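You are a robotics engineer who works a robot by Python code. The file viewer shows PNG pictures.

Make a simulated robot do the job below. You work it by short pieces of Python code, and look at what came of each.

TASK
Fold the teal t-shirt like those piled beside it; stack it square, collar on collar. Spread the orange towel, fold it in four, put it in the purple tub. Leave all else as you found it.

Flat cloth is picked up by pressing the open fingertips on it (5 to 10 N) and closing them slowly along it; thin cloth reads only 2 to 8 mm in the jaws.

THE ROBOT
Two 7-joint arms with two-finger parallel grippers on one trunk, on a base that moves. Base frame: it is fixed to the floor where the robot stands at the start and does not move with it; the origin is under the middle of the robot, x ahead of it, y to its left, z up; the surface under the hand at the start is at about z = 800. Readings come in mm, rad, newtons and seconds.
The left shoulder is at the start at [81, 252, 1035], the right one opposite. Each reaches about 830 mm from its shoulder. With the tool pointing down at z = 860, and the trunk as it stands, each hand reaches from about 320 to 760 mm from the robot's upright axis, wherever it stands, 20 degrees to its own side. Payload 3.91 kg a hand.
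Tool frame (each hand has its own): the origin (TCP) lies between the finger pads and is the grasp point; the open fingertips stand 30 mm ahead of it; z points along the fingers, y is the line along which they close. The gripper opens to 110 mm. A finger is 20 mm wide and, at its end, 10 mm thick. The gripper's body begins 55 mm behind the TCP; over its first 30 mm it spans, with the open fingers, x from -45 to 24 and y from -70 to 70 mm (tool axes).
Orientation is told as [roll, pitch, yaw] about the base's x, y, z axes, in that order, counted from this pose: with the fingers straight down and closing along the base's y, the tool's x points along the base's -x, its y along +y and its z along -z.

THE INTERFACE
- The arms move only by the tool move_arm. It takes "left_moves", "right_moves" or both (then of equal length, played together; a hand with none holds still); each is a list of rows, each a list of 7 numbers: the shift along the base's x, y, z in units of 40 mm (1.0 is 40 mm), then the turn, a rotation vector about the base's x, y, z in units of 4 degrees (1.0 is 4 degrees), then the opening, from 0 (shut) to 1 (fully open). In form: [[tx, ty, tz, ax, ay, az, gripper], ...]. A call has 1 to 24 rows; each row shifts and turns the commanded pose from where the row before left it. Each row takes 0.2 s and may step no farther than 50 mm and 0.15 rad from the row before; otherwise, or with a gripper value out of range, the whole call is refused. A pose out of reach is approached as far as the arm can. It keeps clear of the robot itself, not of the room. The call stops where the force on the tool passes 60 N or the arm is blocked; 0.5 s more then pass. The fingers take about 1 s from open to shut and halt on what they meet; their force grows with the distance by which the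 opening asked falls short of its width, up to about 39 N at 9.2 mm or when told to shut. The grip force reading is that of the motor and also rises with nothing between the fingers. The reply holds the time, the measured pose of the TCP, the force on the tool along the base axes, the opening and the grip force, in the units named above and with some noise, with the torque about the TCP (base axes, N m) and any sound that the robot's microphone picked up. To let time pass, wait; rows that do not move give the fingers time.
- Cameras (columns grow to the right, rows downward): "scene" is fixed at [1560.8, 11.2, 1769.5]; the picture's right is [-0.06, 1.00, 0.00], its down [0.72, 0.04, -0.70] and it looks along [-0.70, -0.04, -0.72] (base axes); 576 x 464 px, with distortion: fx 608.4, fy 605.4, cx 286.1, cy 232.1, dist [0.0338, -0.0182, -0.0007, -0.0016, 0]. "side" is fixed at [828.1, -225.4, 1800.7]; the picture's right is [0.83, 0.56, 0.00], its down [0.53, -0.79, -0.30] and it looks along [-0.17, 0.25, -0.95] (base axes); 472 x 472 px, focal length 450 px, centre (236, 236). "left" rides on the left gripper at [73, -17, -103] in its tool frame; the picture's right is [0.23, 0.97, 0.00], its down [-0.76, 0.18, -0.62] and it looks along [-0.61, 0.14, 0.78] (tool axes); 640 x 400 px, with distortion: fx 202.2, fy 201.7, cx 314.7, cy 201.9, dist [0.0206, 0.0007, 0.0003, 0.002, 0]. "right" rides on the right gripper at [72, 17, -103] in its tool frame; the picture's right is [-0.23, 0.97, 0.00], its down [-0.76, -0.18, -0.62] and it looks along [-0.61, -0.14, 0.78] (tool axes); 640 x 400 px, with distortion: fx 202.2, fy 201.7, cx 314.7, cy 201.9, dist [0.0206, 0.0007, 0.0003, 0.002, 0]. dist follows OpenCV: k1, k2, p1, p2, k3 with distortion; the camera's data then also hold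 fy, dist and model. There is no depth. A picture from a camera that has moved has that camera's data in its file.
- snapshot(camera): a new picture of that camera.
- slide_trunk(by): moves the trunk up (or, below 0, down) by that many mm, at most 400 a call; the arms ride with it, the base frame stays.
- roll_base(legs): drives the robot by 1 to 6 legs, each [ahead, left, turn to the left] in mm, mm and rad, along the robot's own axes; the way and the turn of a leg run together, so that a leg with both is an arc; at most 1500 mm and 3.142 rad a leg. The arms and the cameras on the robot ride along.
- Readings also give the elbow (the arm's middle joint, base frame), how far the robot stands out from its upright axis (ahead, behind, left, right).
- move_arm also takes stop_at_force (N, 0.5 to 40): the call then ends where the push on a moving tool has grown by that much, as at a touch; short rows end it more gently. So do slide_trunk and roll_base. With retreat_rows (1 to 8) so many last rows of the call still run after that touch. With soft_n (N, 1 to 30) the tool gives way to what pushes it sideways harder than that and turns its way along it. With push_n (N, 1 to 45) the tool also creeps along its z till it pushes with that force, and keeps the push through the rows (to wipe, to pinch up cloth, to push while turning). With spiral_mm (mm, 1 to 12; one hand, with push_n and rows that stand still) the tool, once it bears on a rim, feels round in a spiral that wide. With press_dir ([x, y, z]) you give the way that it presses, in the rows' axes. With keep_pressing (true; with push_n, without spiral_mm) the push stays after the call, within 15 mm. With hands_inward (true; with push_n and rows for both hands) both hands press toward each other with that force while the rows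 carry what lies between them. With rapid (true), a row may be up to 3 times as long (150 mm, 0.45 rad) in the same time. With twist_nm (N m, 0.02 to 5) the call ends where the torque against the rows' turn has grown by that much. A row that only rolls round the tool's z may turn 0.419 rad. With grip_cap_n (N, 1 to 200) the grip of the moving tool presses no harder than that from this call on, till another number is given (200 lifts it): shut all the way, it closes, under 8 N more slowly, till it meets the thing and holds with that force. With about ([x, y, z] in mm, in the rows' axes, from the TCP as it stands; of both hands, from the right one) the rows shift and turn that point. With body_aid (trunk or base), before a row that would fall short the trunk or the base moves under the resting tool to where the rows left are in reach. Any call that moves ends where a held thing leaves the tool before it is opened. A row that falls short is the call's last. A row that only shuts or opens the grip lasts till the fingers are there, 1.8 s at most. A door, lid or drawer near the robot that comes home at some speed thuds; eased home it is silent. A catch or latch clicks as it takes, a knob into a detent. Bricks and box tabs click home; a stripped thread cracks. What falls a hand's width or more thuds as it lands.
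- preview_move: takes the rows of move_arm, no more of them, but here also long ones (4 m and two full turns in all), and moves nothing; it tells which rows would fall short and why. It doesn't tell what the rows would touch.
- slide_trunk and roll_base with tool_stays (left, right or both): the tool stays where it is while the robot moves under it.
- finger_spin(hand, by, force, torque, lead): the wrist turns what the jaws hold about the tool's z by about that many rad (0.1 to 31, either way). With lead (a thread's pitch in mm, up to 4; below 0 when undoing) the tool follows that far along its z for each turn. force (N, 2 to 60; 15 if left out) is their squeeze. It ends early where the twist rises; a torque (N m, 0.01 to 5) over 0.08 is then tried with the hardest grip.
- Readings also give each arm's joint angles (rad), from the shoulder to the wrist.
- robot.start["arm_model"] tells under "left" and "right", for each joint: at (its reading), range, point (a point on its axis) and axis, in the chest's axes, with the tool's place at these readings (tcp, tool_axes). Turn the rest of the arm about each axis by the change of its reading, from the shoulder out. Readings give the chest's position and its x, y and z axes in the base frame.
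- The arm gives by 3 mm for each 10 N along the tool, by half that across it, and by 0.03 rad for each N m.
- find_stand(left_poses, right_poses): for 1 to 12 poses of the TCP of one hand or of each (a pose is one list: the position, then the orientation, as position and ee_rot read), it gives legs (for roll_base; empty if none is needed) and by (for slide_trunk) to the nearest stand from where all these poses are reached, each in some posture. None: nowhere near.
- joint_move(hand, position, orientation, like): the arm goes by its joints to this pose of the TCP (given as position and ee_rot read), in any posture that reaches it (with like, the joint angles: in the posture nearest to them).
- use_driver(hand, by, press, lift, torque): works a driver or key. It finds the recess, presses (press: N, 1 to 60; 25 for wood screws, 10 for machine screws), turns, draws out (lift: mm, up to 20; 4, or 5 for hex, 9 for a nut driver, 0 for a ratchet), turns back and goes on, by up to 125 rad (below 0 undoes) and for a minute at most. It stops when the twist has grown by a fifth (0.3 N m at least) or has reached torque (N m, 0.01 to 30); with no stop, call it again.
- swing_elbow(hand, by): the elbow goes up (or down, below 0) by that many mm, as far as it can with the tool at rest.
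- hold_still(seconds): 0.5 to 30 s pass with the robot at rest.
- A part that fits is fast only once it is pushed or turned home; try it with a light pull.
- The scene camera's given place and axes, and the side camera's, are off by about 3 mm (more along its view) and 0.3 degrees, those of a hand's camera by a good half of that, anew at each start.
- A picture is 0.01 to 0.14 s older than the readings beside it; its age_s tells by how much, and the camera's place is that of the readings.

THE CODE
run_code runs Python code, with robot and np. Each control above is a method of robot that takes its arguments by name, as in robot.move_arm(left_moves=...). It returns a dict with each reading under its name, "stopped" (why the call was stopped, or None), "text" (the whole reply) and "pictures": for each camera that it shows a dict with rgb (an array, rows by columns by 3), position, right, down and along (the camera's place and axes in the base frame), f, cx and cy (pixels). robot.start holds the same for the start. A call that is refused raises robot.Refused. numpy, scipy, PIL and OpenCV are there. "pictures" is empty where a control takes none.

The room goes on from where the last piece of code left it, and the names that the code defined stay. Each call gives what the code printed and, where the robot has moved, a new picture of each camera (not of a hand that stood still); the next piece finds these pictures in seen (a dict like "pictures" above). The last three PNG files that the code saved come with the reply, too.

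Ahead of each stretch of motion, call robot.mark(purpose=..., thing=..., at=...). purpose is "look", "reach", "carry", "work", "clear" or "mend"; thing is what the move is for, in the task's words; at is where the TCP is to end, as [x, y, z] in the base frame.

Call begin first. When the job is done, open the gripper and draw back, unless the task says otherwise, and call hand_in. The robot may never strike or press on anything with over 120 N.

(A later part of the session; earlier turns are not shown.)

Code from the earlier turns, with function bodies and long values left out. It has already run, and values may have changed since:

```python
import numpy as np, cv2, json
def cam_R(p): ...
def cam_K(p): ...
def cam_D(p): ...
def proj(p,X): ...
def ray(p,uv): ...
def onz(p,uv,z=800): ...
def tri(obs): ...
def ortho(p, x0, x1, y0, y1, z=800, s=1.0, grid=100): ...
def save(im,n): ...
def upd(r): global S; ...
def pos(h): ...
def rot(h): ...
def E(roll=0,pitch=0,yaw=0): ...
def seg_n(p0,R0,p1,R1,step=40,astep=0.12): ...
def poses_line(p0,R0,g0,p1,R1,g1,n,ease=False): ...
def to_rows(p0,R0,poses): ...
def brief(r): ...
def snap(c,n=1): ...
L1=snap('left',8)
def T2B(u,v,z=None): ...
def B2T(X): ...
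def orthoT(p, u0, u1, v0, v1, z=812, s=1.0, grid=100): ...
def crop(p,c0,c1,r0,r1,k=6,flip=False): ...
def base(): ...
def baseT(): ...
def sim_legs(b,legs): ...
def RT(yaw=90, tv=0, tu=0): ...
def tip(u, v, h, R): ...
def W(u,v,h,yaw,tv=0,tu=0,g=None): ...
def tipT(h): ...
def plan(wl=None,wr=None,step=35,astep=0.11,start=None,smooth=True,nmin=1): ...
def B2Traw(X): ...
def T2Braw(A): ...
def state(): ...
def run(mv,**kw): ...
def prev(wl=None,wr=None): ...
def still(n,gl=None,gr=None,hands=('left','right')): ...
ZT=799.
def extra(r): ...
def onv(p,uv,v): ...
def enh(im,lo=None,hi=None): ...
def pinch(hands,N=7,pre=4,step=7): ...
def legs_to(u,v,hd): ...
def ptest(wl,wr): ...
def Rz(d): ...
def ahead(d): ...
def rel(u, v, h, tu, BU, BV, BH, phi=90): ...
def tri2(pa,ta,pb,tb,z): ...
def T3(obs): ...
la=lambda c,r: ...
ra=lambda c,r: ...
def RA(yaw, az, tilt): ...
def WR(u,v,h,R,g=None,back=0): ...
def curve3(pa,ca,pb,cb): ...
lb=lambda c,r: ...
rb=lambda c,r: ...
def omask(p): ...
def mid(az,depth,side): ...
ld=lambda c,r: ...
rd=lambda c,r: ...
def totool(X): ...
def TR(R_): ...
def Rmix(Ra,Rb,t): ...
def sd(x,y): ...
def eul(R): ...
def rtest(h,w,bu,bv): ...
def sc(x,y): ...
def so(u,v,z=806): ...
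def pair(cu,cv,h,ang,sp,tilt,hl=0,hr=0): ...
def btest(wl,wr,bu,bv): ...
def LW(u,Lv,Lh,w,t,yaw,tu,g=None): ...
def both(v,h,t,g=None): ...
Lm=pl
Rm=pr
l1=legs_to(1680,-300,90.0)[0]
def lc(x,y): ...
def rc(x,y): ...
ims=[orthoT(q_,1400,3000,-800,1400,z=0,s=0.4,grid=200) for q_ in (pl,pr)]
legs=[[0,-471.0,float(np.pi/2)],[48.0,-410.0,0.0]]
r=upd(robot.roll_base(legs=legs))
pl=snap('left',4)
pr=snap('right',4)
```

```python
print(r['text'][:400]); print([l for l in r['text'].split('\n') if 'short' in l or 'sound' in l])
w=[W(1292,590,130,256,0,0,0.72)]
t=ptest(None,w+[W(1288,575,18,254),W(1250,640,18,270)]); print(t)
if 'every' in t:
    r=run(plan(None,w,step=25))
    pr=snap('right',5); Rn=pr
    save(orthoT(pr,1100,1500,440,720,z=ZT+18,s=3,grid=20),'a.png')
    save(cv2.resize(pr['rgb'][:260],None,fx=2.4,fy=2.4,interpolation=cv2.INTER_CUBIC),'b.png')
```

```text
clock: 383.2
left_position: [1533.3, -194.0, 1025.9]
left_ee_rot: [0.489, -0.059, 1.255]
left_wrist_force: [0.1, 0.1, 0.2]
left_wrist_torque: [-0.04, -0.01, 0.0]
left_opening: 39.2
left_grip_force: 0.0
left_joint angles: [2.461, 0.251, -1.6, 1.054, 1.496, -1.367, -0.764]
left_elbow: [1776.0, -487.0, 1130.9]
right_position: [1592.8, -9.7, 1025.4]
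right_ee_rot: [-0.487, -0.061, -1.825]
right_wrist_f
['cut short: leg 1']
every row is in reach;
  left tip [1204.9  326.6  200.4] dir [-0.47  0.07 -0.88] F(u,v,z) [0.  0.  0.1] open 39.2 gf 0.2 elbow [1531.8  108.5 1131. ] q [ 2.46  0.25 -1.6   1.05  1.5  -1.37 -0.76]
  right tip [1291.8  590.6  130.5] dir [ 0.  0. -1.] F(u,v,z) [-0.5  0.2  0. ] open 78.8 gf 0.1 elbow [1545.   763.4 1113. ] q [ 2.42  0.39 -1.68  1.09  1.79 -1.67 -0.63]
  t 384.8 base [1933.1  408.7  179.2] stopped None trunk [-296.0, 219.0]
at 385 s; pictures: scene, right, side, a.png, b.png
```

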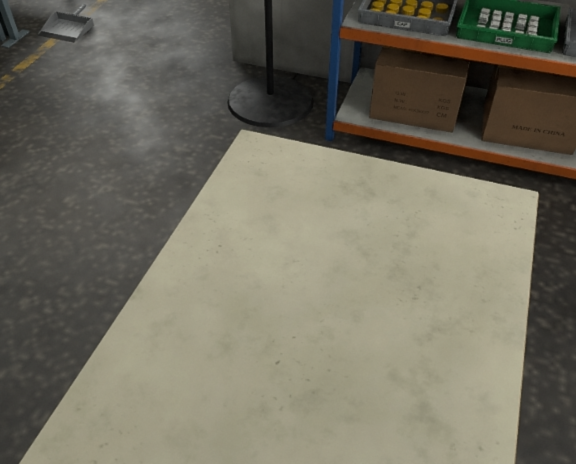

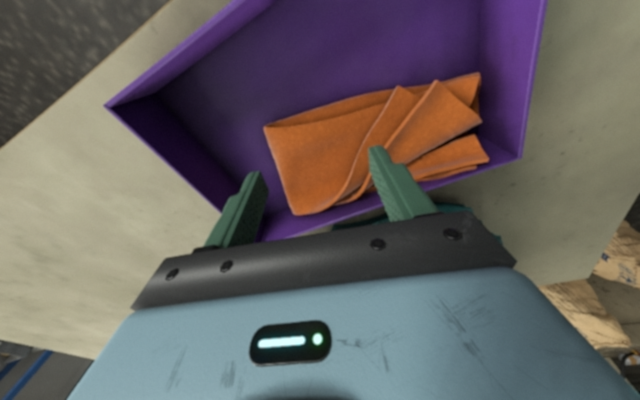

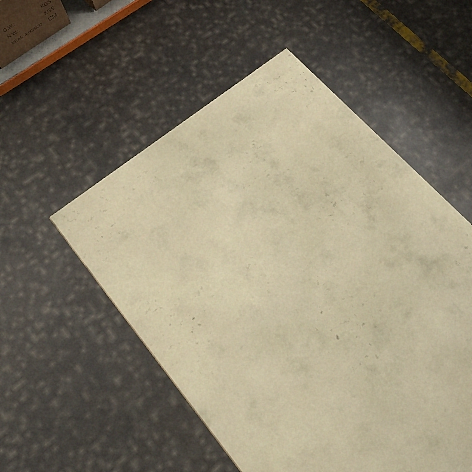

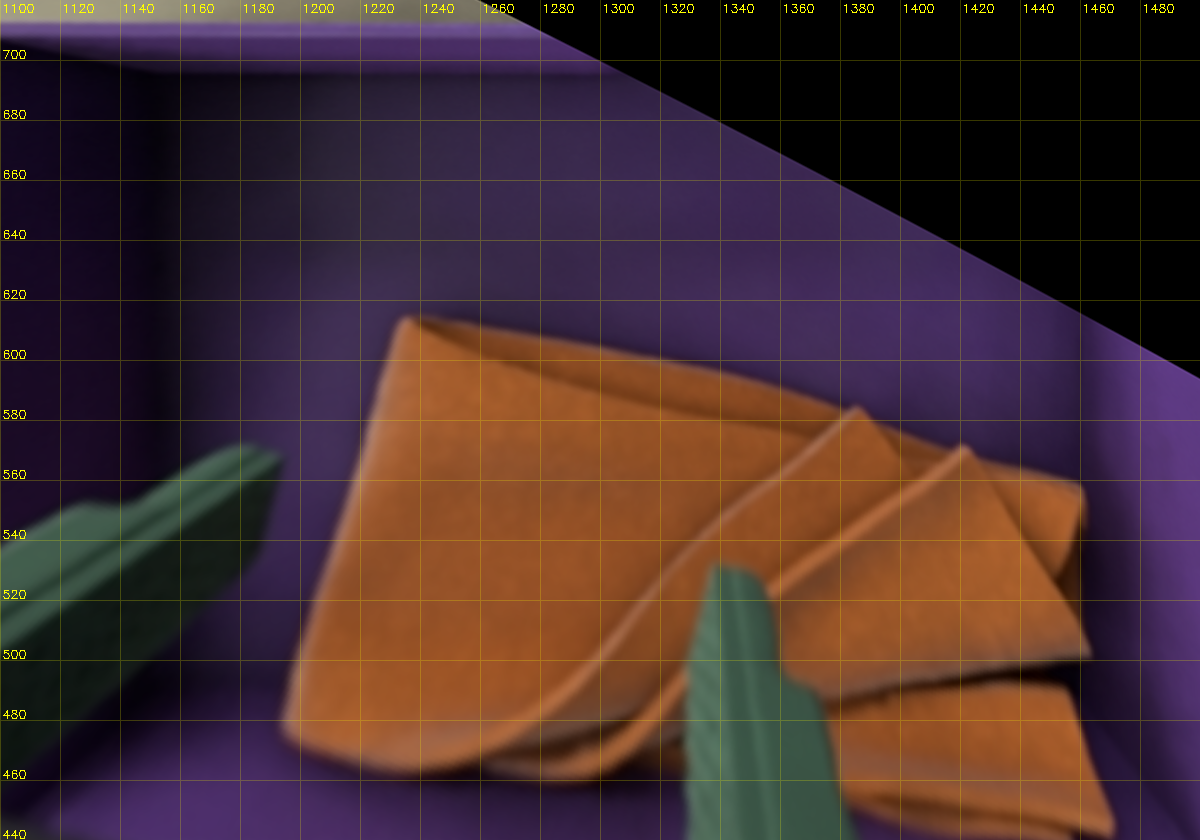

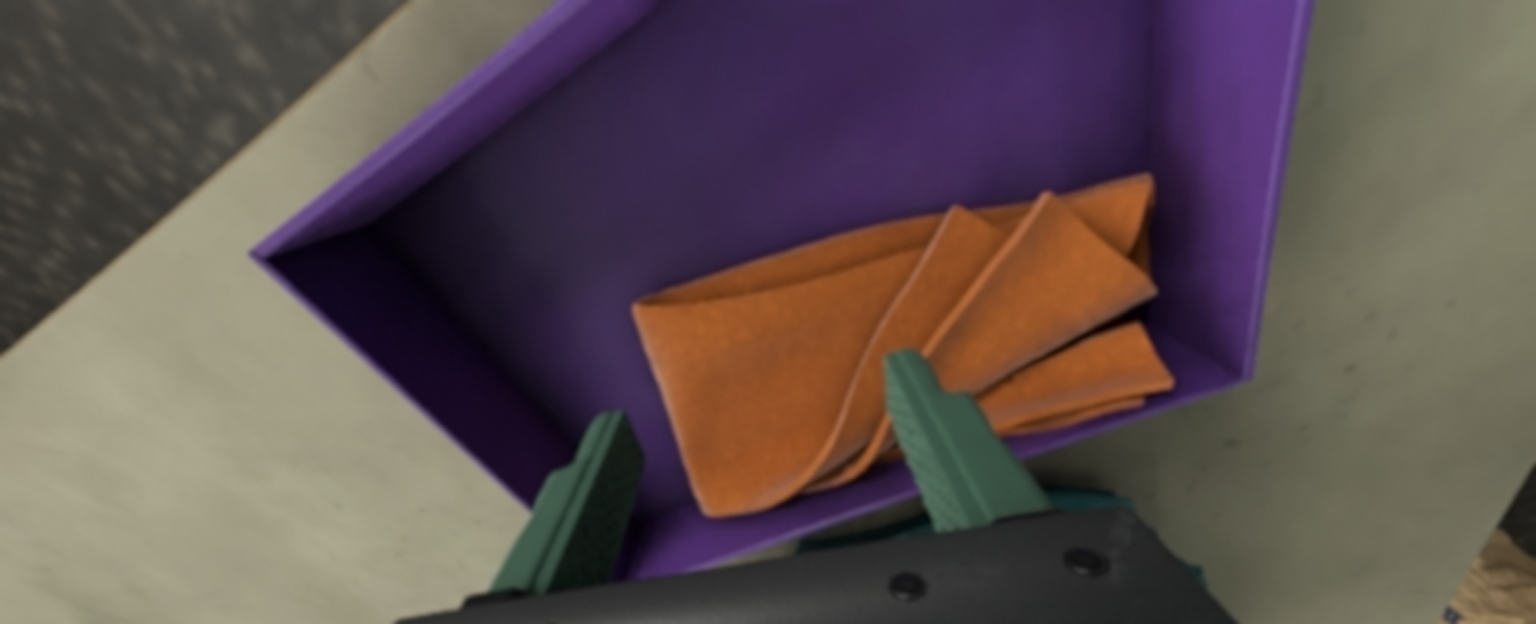

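```python
w=[W(1288,575,60,255,0,0,0.62),W(1287.5,573,26,255,0,0,0.62)]
t=ptest(None,w); assert 'every' in t
r=run(plan(None,w,step=18))
r=run({'right_moves':[[0,0,0,0,0,0,0.62]]*8},push_n=3)
pr=snap('right',3); save(orthoT(pr,1140,1480,460,700,z=ZT+18,s=3,grid=20),'a.png')
```

```text
left tip [1204.8  326.6  200.4] dir [-0.47  0.07 -0.88] F(u,v,z) [0.  0.  0.1] open 39.2 gf 0.1 elbow [1531.8  108.5 1131. ] q [ 2.46  0.25 -1.6   1.05  1.5  -1.37 -0.76]
  right tip [1287.8  573.5   25.7] dir [ 0. -0. -1.] F(u,v,z) [-0.3  0.6  0.1] open 68.0 gf 0.1 elbow [1534.3  757.6 1062. ] q [ 2.26  0.37 -1.73  1.13  1.71 -1.5  -0.57]
  t 386.4 base [1933.1  408.7  179.2] stopped None trunk [-296.0, 219.0]
  >> left_mean force: [0.07, 0.01, 0.09]
  >> right_mean force: [-0.02, 0.63, 0.66]
  left tip [1205.   326.5  200.4] dir [-0.47  0.07 -0.88] F(u,v,z) [0.  0.  0.1] open 39.2 gf 0.0 elbow [1531.8  108.5 1131. ] q [ 2.46  0.25 -1.6   1.05  1.5  -1.37 -0.76]
  right tip [1287.9  573.3   18.3] dir [ 0. -0. -1.] F(u,v,z) [-0.3  0.7  2.2] open 67.8 gf 0.0 elbow [1534.3  757.4 1058.1] q [ 2.25  0.37 -1.73  1.13  1.7  -1.49 -0.57]
  t 388.2 base [1933.1  408.7  179.2] stopped None trunk [-296.0, 219.0]
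at 388 s; pictures: scene, right, side, a.png
```

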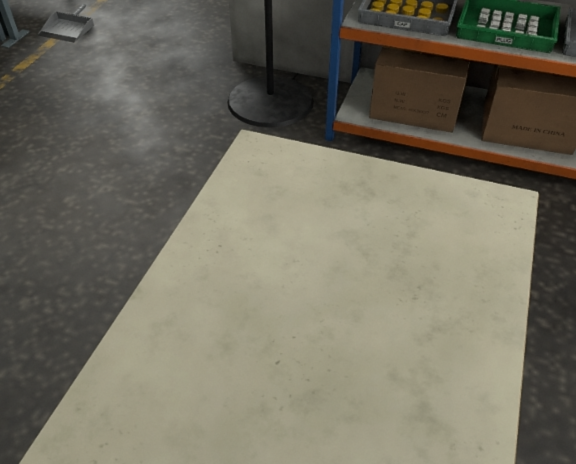

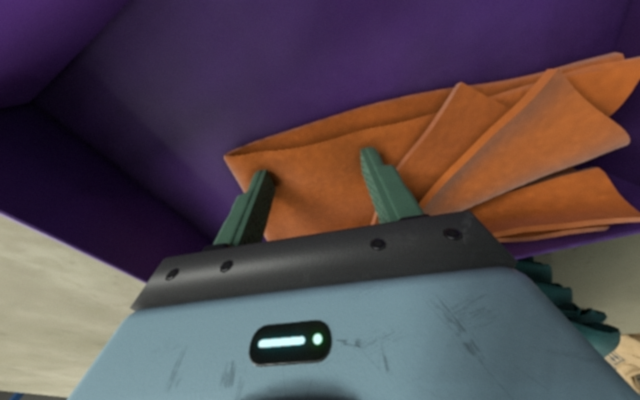

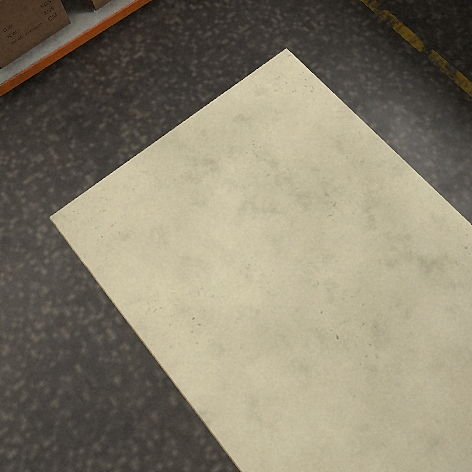

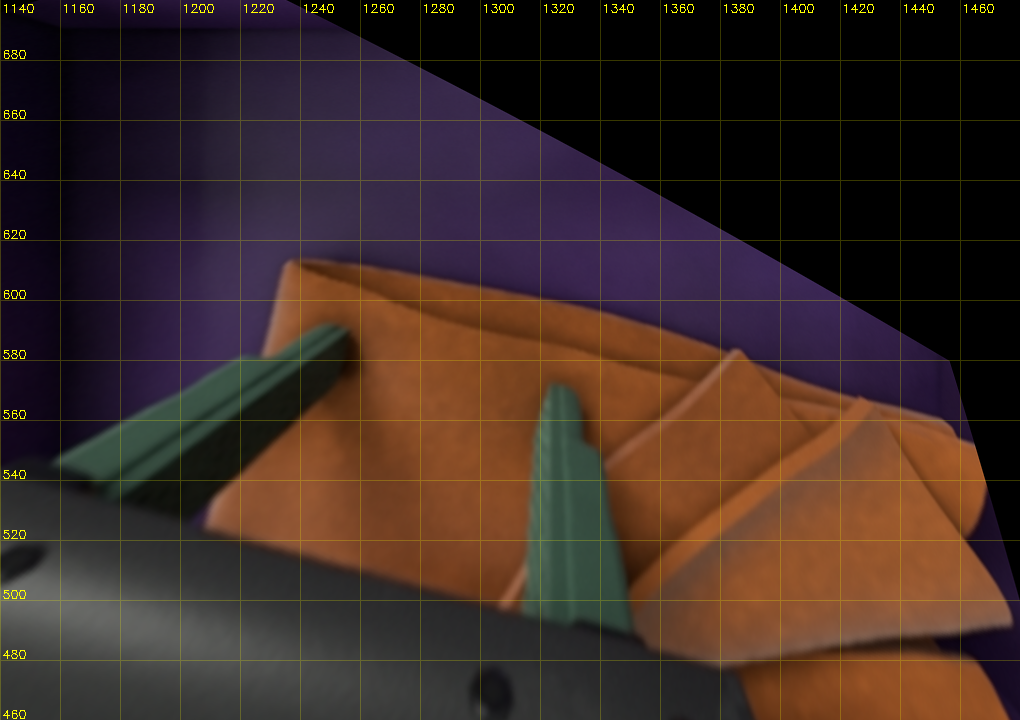

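```python
w=[W(1274,594,17.3,259,0,-1,0.62)]
r=run(plan(None,w,step=6))
pr=snap('right',3); save(orthoT(pr,1140,1480,460,700,z=ZT+18,s=3,grid=20),'a.png')
```

```text
left tip [1204.9  326.3  200.4] dir [-0.47  0.07 -0.88] F(u,v,z) [0.1 0.  0. ] open 39.2 gf 0.0 elbow [1531.8  108.5 1131. ] q [ 2.46  0.25 -1.6   1.05  1.5  -1.37 -0.76]
  right tip [1273.1  593.8   18. ] dir [-0.01 -0.   -1.  ] F(u,v,z) [ 0.3 -0.3  2. ] open 68.0 gf 0.1 elbow [1535.2  762.  1054.9] q [ 2.24  0.38 -1.72  1.07  1.69 -1.49 -0.71]
  t 389.5 base [1933.1  408.7  179.2] stopped None trunk [-296.0, 219.0]
at 390 s; pictures: scene, right, side, a.png
```

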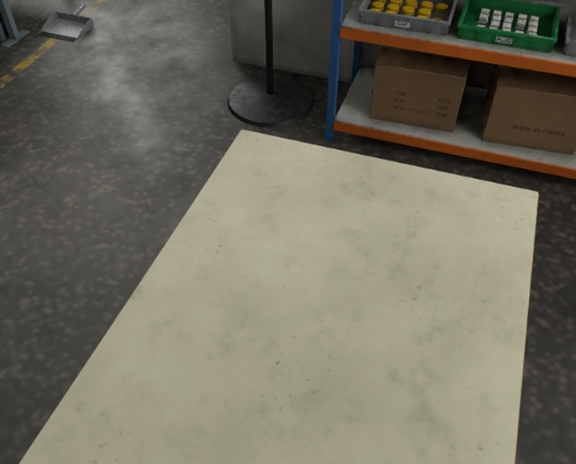

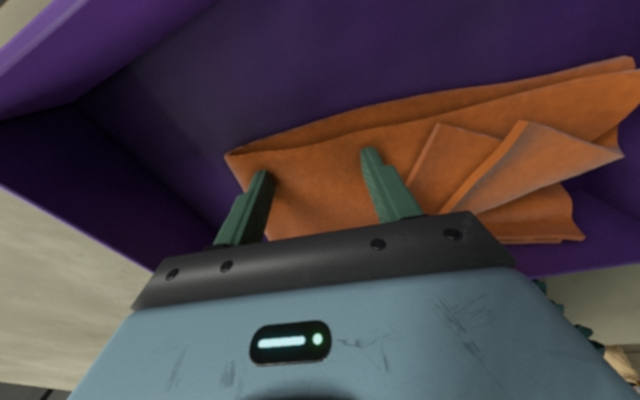

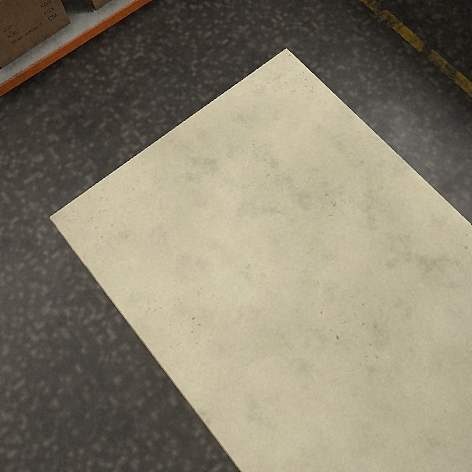

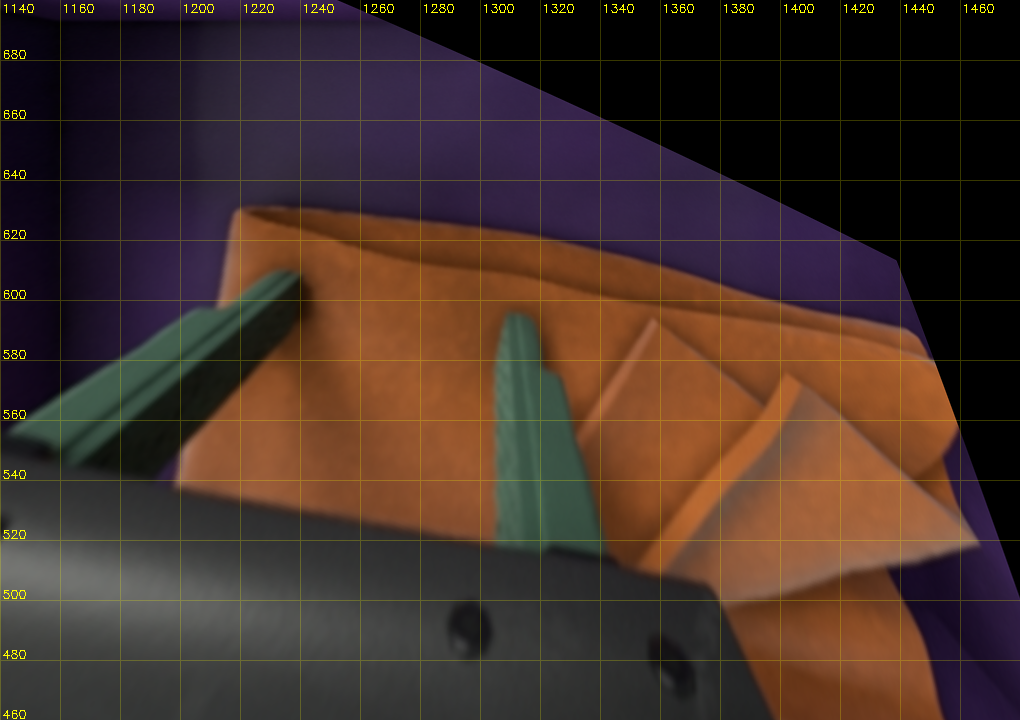

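```python
w=[W(1248,640,17.6,270,0,-1,0.62)]
t=ptest(None,w); assert 'every' in t
r=run(plan(None,w,step=8))
pr=snap('right',3); save(orthoT(pr,1140,1480,460,700,z=ZT+18,s=3,grid=20),'a.png')
```

```text
left tip [1205.1  326.4  200.5] dir [-0.47  0.07 -0.88] F(u,v,z) [ 0.  -0.1  0. ] open 39.2 gf 0.1 elbow [1531.8  108.5 1131. ] q [ 2.46  0.25 -1.6   1.05  1.5  -1.37 -0.76]
  right tip [1248.9  640.    17.4] dir [-0.02  0.   -1.  ] F(u,v,z) [ 0.3 -1.   2.8] open 68.0 gf 0.1 elbow [1534.9  762.6 1048.1] q [ 2.22  0.38 -1.7   0.91  1.67 -1.5  -1.05]
  t 391.6 base [1933.1  408.7  179.2] stopped None trunk [-296.0, 219.0]
at 392 s; pictures: scene, right, side, a.png
```

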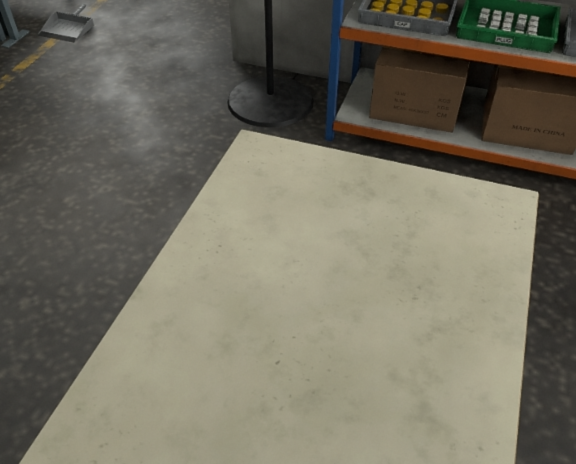

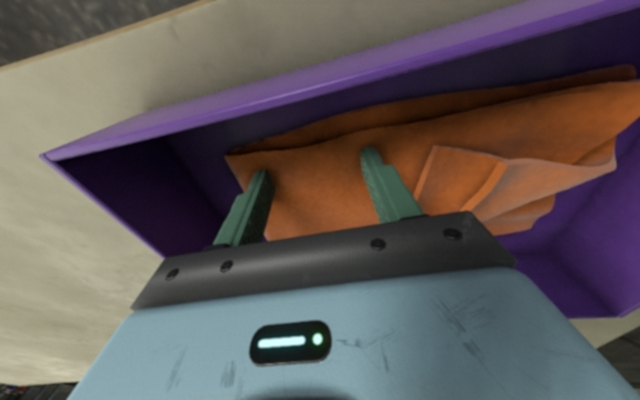

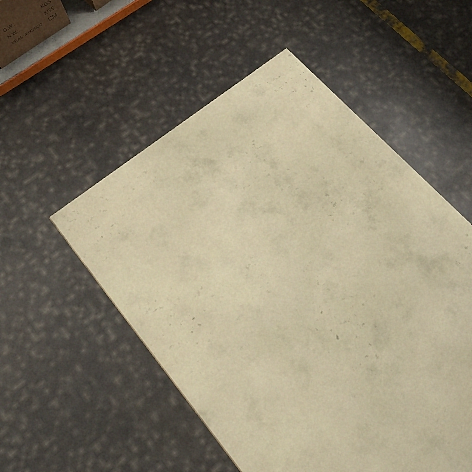

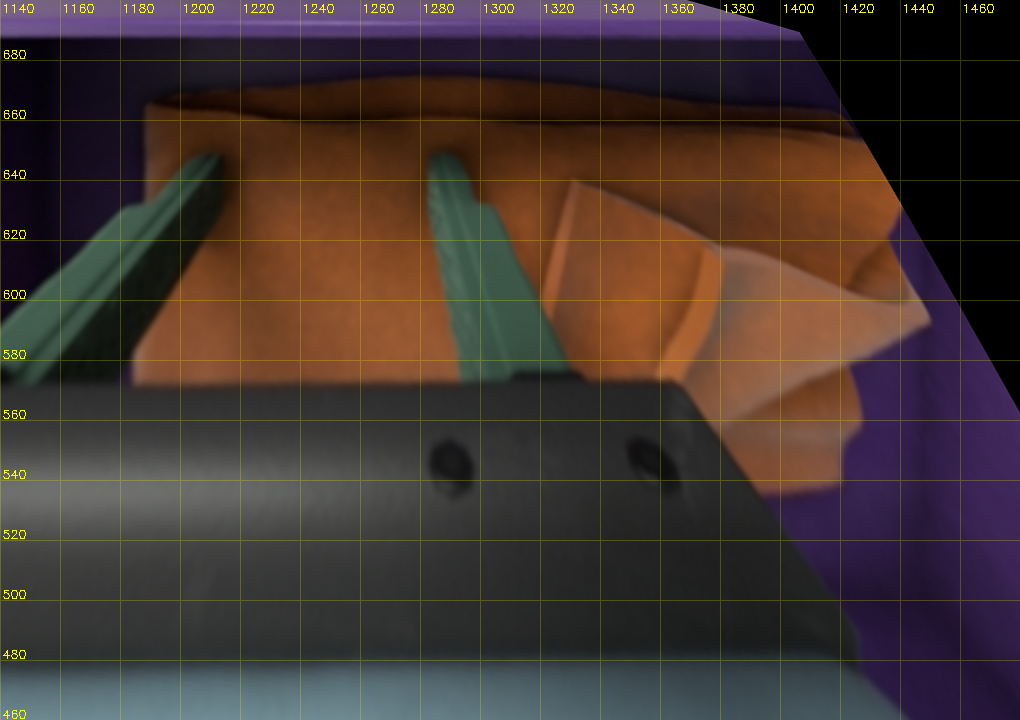

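```python
w=[W(1249,640,45,270,0,0,0.62),W(1290,630,125,265,0,0,0.62)]
t=ptest(None,w); assert 'every' in t
r=run(plan(None,w,step=20))
pr=snap('right',5); Ro=pr
save(orthoT(pr,1140,1480,460,710,z=ZT+22,s=3.4,grid=20),'a.png')
save(cv2.resize(pr['rgb'][:260,200:600],None,fx=3.6,fy=3.6,interpolation=cv2.INTER_CUBIC),'b.png')
```

```text
left tip [1204.8  326.4  200.3] dir [-0.47  0.07 -0.88] F(u,v,z) [ 0.1 -0.1  0.1] open 39.2 gf 0.2 elbow [1532.   107.5 1131.1] q [ 2.46  0.25 -1.6   1.06  1.5  -1.36 -0.76]
  right tip [1289.6  629.8  124.6] dir [-0.  0. -1.] F(u,v,z) [-0.7  0.2  0.1] open 68.0 gf 0.1 elbow [1552.6  788.6 1104.1] q [ 2.4   0.47 -1.66  1.12  1.74 -1.68 -0.84]
  t 393.3 base [1933.1  408.7  179.2] stopped None trunk [-296.0, 219.0]
at 393 s; pictures: scene, right, side, a.png, b.png
```

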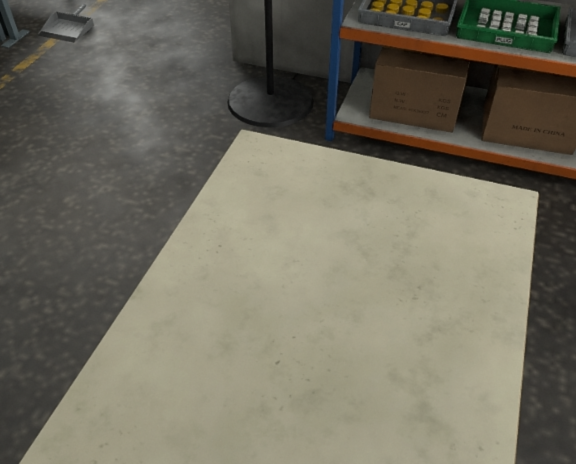

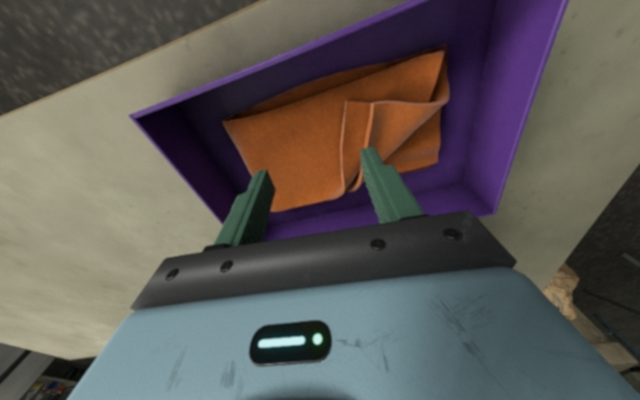

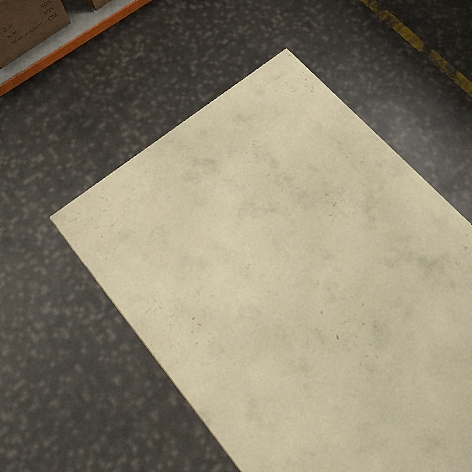

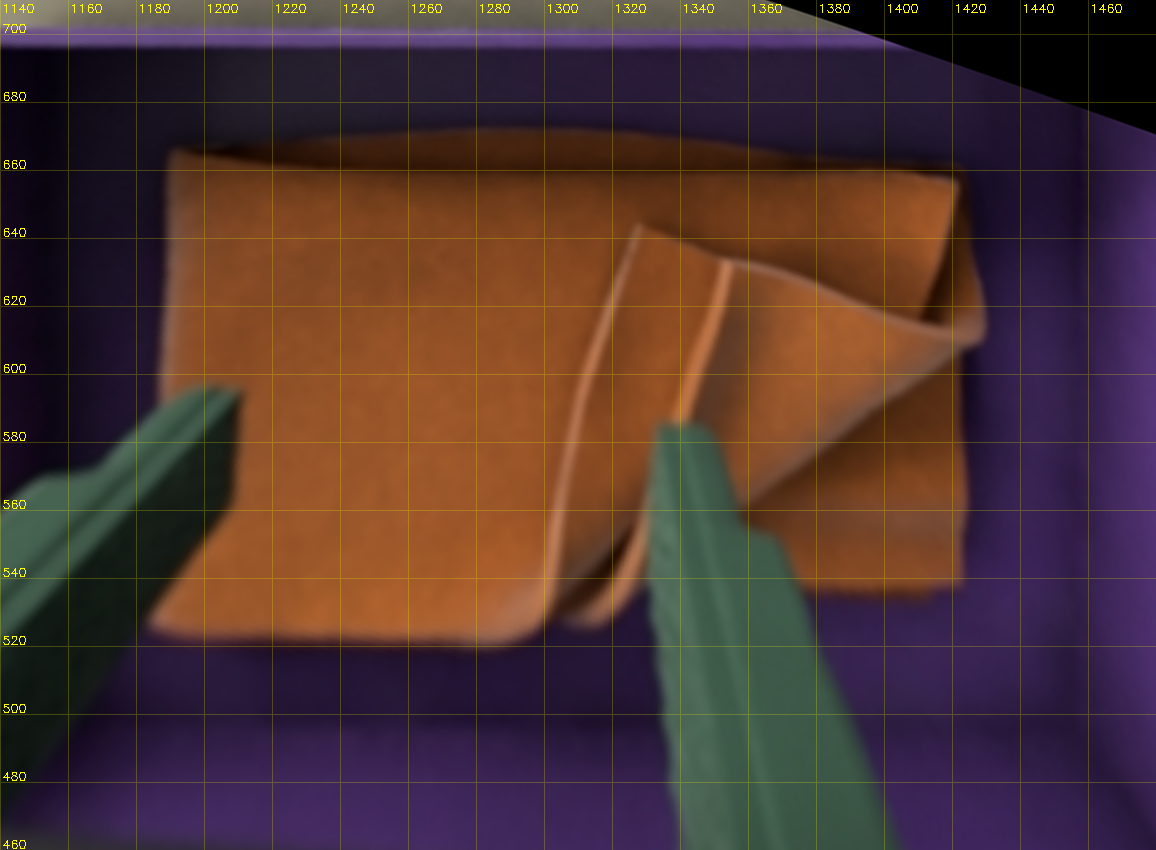

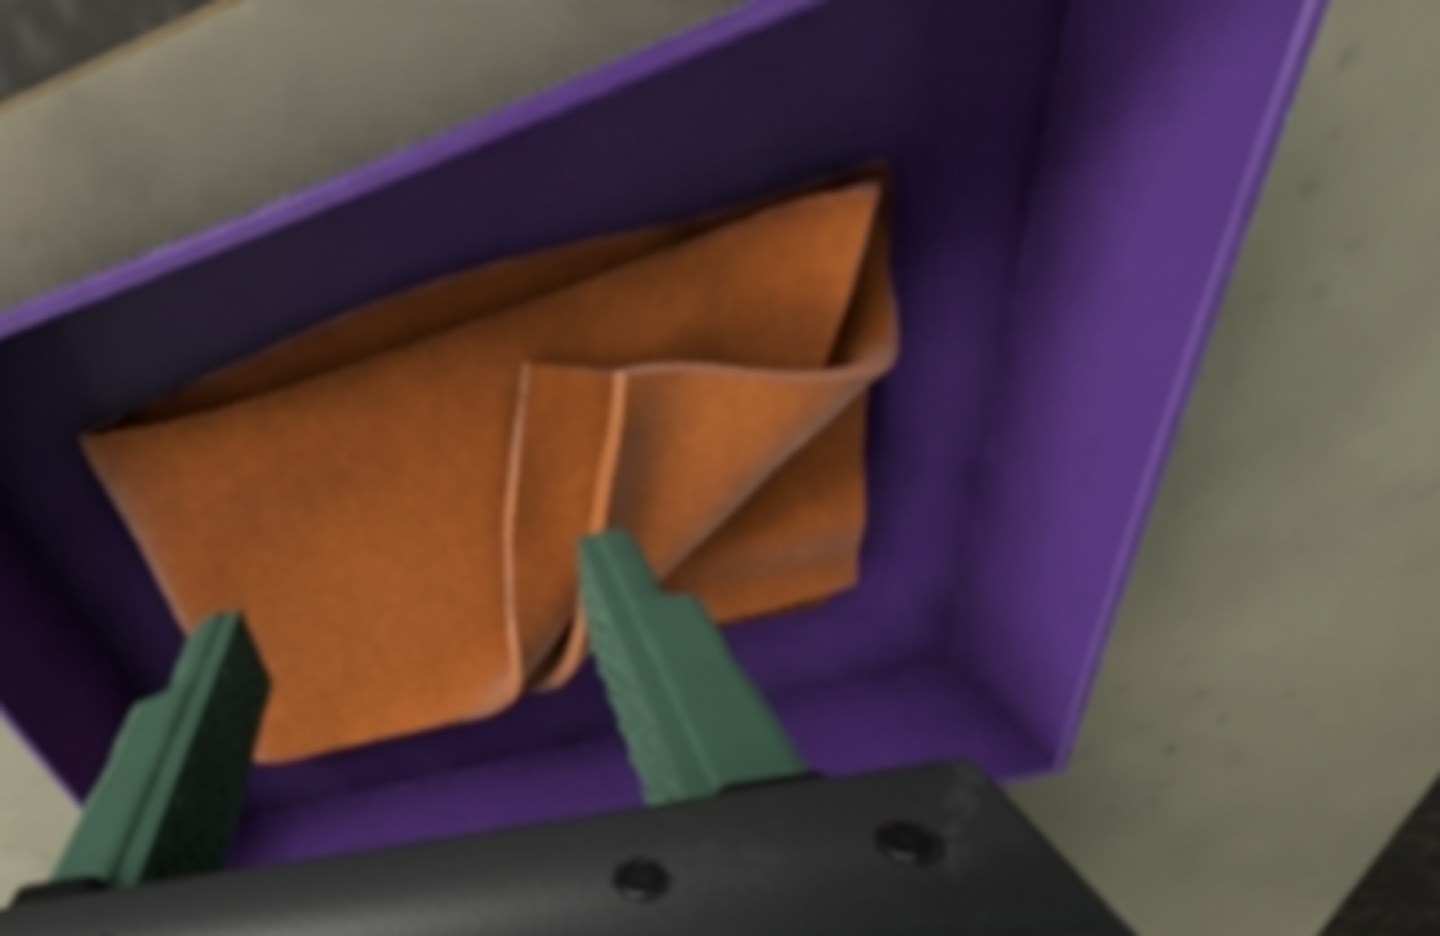

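```python
w=[W(1290,610,72,315,0,0,0.0)]
t=ptest(None,w+[W(1294,606,27,315),W(1355,535,45,315)]); print(t); assert 'every' in t
r=run(plan(None,w,step=20,astep=0.12))
pr=snap('right',5); Rp=pr
save(orthoT(pr,1240,1460,490,700,z=ZT+22,s=4.5,grid=20),'a.png')
save(orthoT(Ro,1240,1460,490,700,z=ZT+22,s=4.5,grid=20),'b.png')
print(B2T([Rp['position']]),B2T([Ro['position']]))
```

```text
every row is in reach;
  left tip [1204.8  326.6  200.1] dir [-0.47  0.07 -0.88] F(u,v,z) [0.1 0.  0. ] open 39.2 gf 0.0 elbow [1531.9  108.5 1130.7] q [ 2.46  0.25 -1.6   1.06  1.5  -1.36 -0.76]
  right tip [1289.6  610.4   70.8] dir [ 0. -0. -1.] F(u,v,z) [-0.6  0.6 -0.2] open 0.0 gf 27.6 elbow [1544.9  782.4 1077.9] q [ 2.31  0.44 -1.66  1.15  1.71 -1.6  -1.67]
  t 395.2 base [1933.1  408.7  179.2] stopped None trunk [-296.0, 219.0]
[[1249.5  673.4 1002.5]] [[1313.4  700.2 1056.6]]
at 395 s; pictures: scene, right, side, a.png, b.png
```

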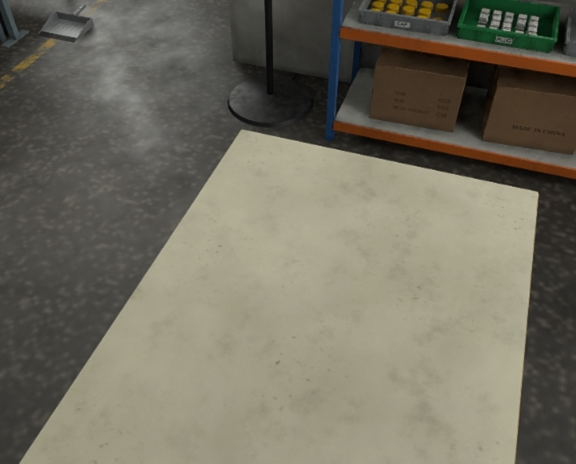

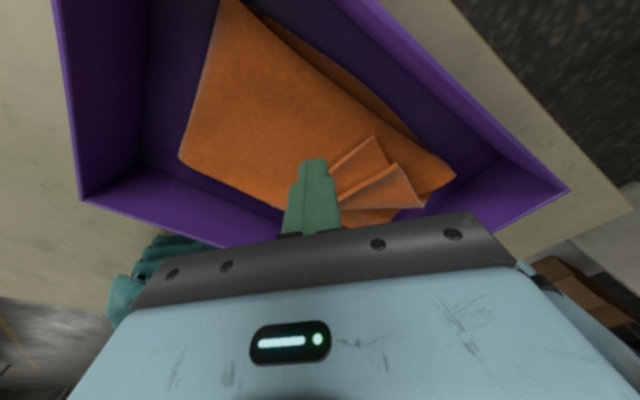

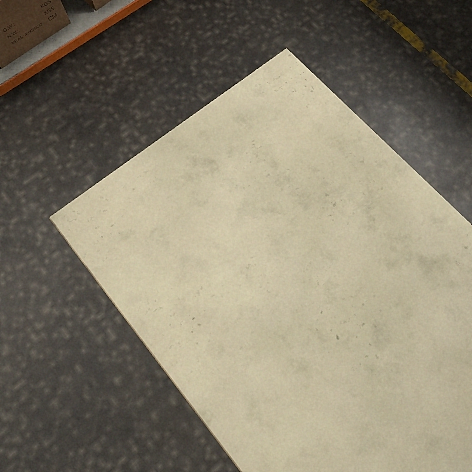

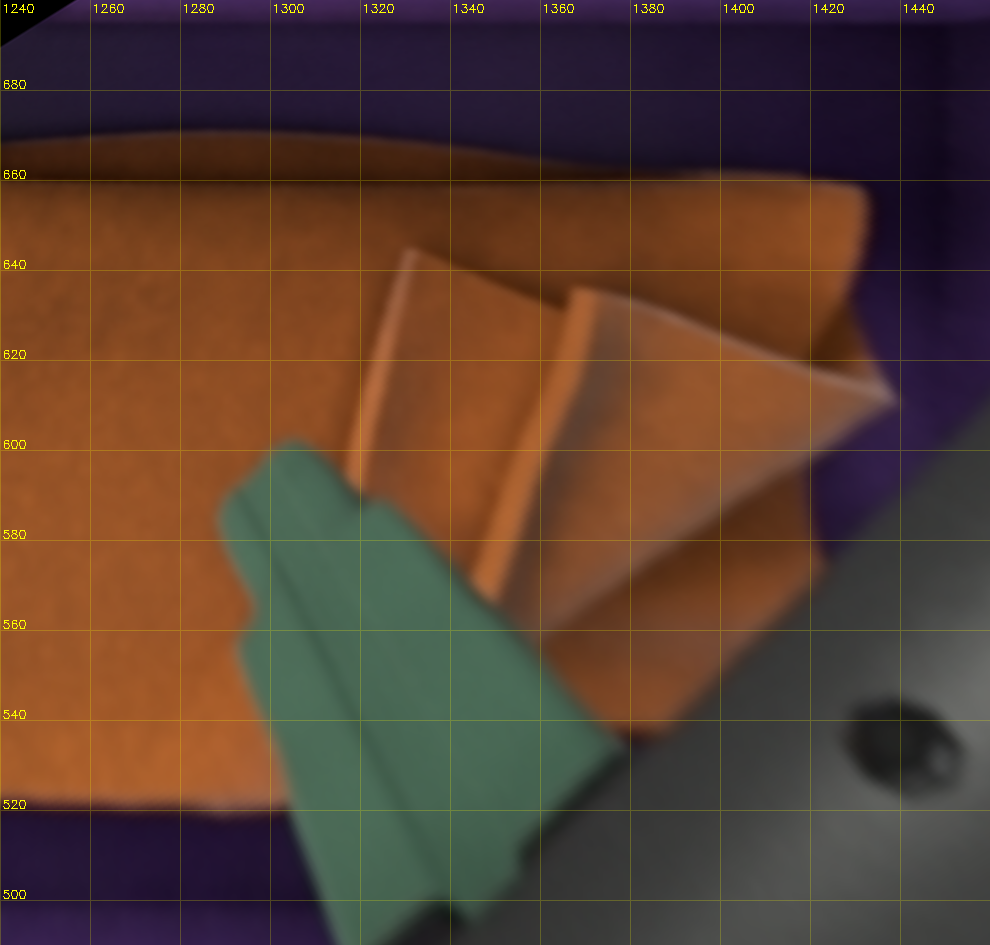

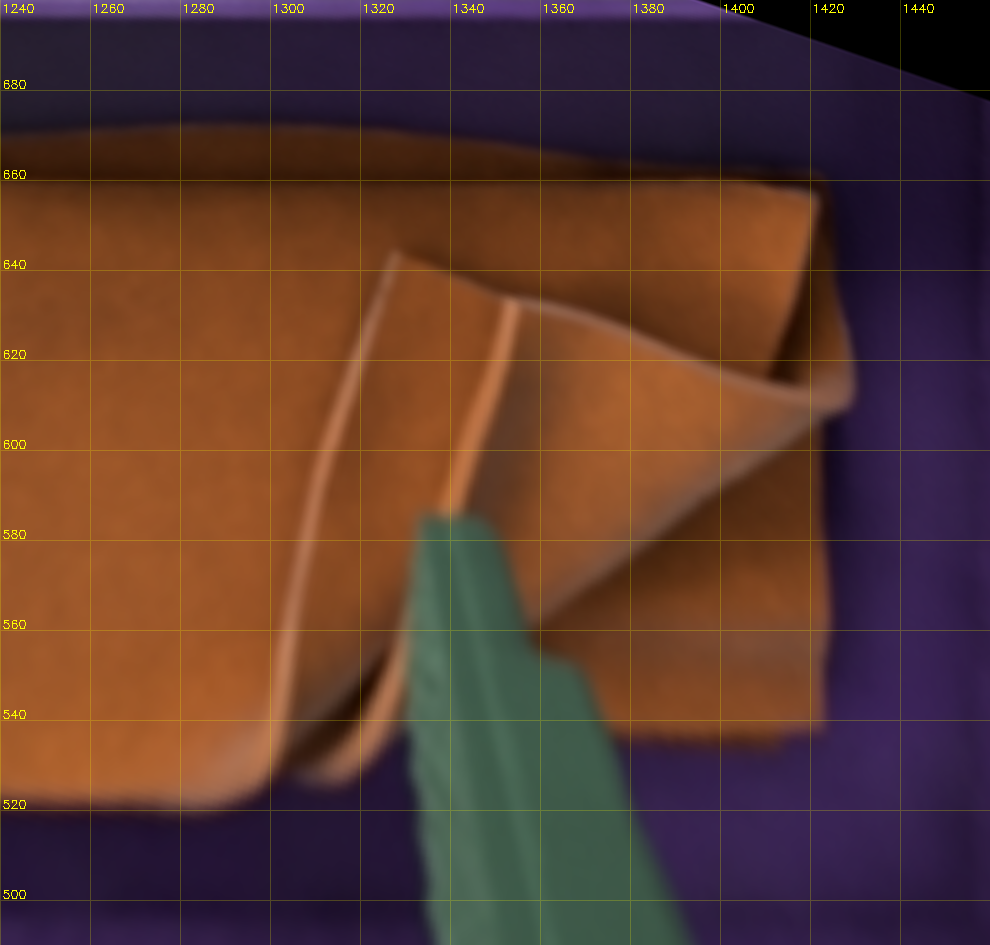

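```python
w=[W(1290,609,40,315),W(1296,604,31,315),W(1335,568,32,315),W(1380,532,40,315),W(1392,535,75,310)]
t=ptest(None,w); assert 'every' in t
r=run(plan(None,w,step=10))
pr=snap('right',5)
save(orthoT(pr,1140,1480,460,710,z=ZT+22,s=3.4,grid=20),'a.png')
```

```text
left tip [1204.8  326.5  200.3] dir [-0.47  0.07 -0.88] F(u,v,z) [0.2 0.1 0.2] open 39.2 gf 0.0 elbow [1531.9  108.5 1130.7] q [ 2.46  0.25 -1.6   1.05  1.5  -1.37 -0.76]
  right tip [1392.4  534.9   75.7] dir [-0.  0. -1.] F(u,v,z) [-0.4 -0.3 -0.1] open 0.0 gf 27.3 elbow [1553.1  797.9 1089.9] q [ 2.35  0.5  -1.65  1.63  1.74 -1.57 -1.14]
  t 399.7 base [1933.1  408.7  179.2] stopped None trunk [-296.0, 219.0]
at 400 s; pictures: scene, right, side, a.png
```

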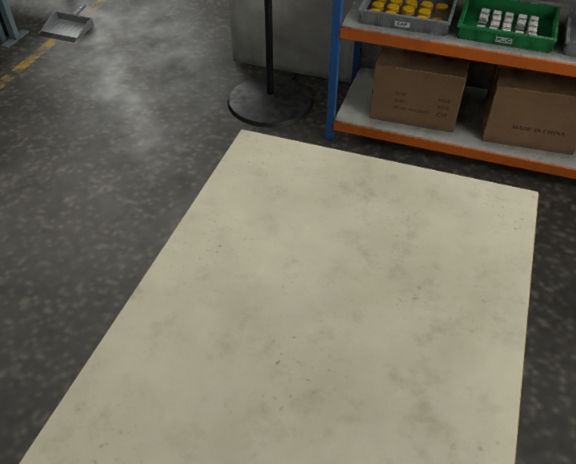

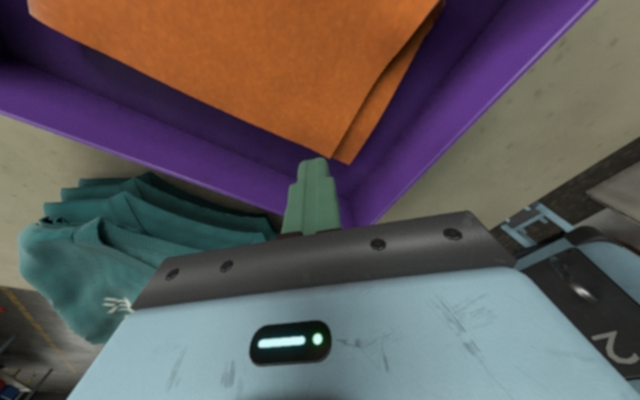

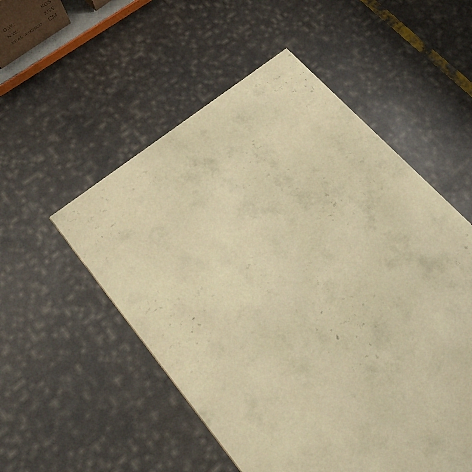

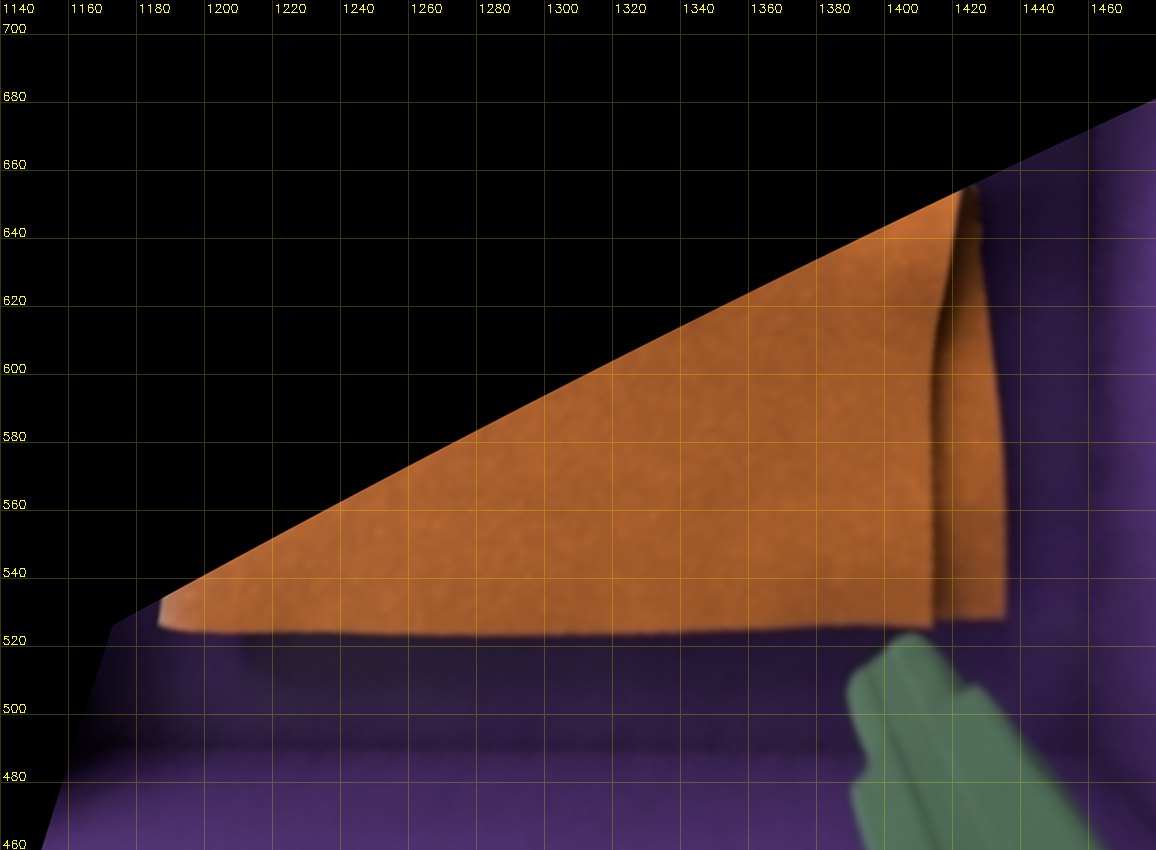

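```python
print(state())
wr=[W(1400,560,160,295,0,0,0.5),W(1410,600,240,270,0,0,0.8)]
print(ptest(None,wr))
```

```text
  left tip [1204.8  326.5  200.3] dir [-0.47  0.07 -0.88] F(u,v,z) [0.2 0.1 0.2] open 39.2 gf 0.0 elbow [1531.9  108.5 1130.7] q [ 2.46  0.25 -1.6   1.05  1.5  -1.37 -0.76]
  right tip [1392.4  534.9   75.7] dir [-0.  0. -1.] F(u,v,z) [-0.4 -0.3 -0.1] open 0.0 gf 27.3 elbow [1553.1  797.9 1089.9] q [ 2.35  0.5  -1.65  1.63  1.74 -1.57 -1.14]
  t 399.7 base [1933.1  408.7  179.2] stopped None trunk [-296.0, 219.0]
None
every row is in reach;
at 400 s; pictures: scene, side
```

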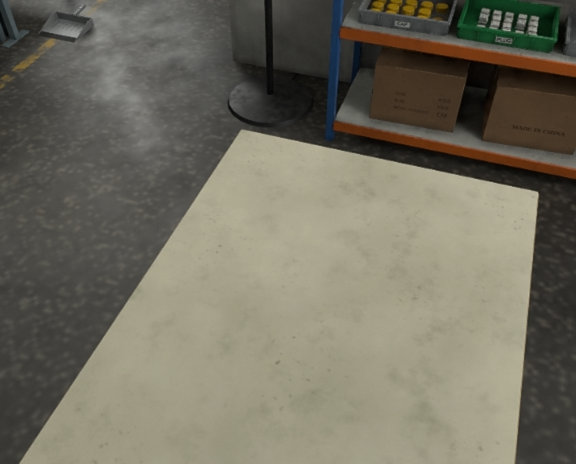

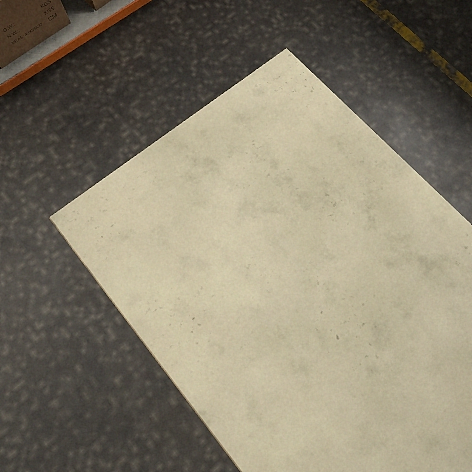

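```python
wr=[W(1396,545,130,303,0,0,0.15),W(1410,590,240,275,0,0,0.9)]
robot.mark(purpose='clear',thing='orange towel in the purple tub',at=[float(x) for x in wr[-1][0]])
run(plan(None,wr,step=30))
pr=snap('right',4); pl=snap('left',4)
from PIL import Image
Image.fromarray(cv2.resize(pr['rgb'],None,fx=2,fy=2,interpolation=cv2.INTER_CUBIC)).save('a.png')
Image.fromarray(orthoT(pr,1080,1540,420,760,z=799+15,s=2.2,grid=50)).save('b.png')
Image.fromarray(cv2.resize(pl['rgb'],None,fx=2,fy=2,interpolation=cv2.INTER_CUBIC)).save('c.png')
```

```text
left tip [1204.7  326.3  200.3] dir [-0.47  0.07 -0.88] F(u,v,z) [0.1 0.  0.1] open 39.2 gf 0.0 elbow [1531.9  108.5 1130.7] q [ 2.46  0.25 -1.6   1.05  1.5  -1.37 -0.76]
  right tip [1410.1  590.1  239.6] dir [-0.01 -0.   -1.  ] F(u,v,z) [-0.5 -0.  -0.1] open 99.2 gf 0.1 elbow [1593.5  823.9 1169. ] q [ 2.64  0.58 -1.57  1.54  1.96 -1.83 -0.65]
  t 401.7 base [1933.1  408.7  179.2] stopped None trunk [-296.0, 219.0]
at 402 s; pictures: scene, right, side, a.png, b.png, c.png
```

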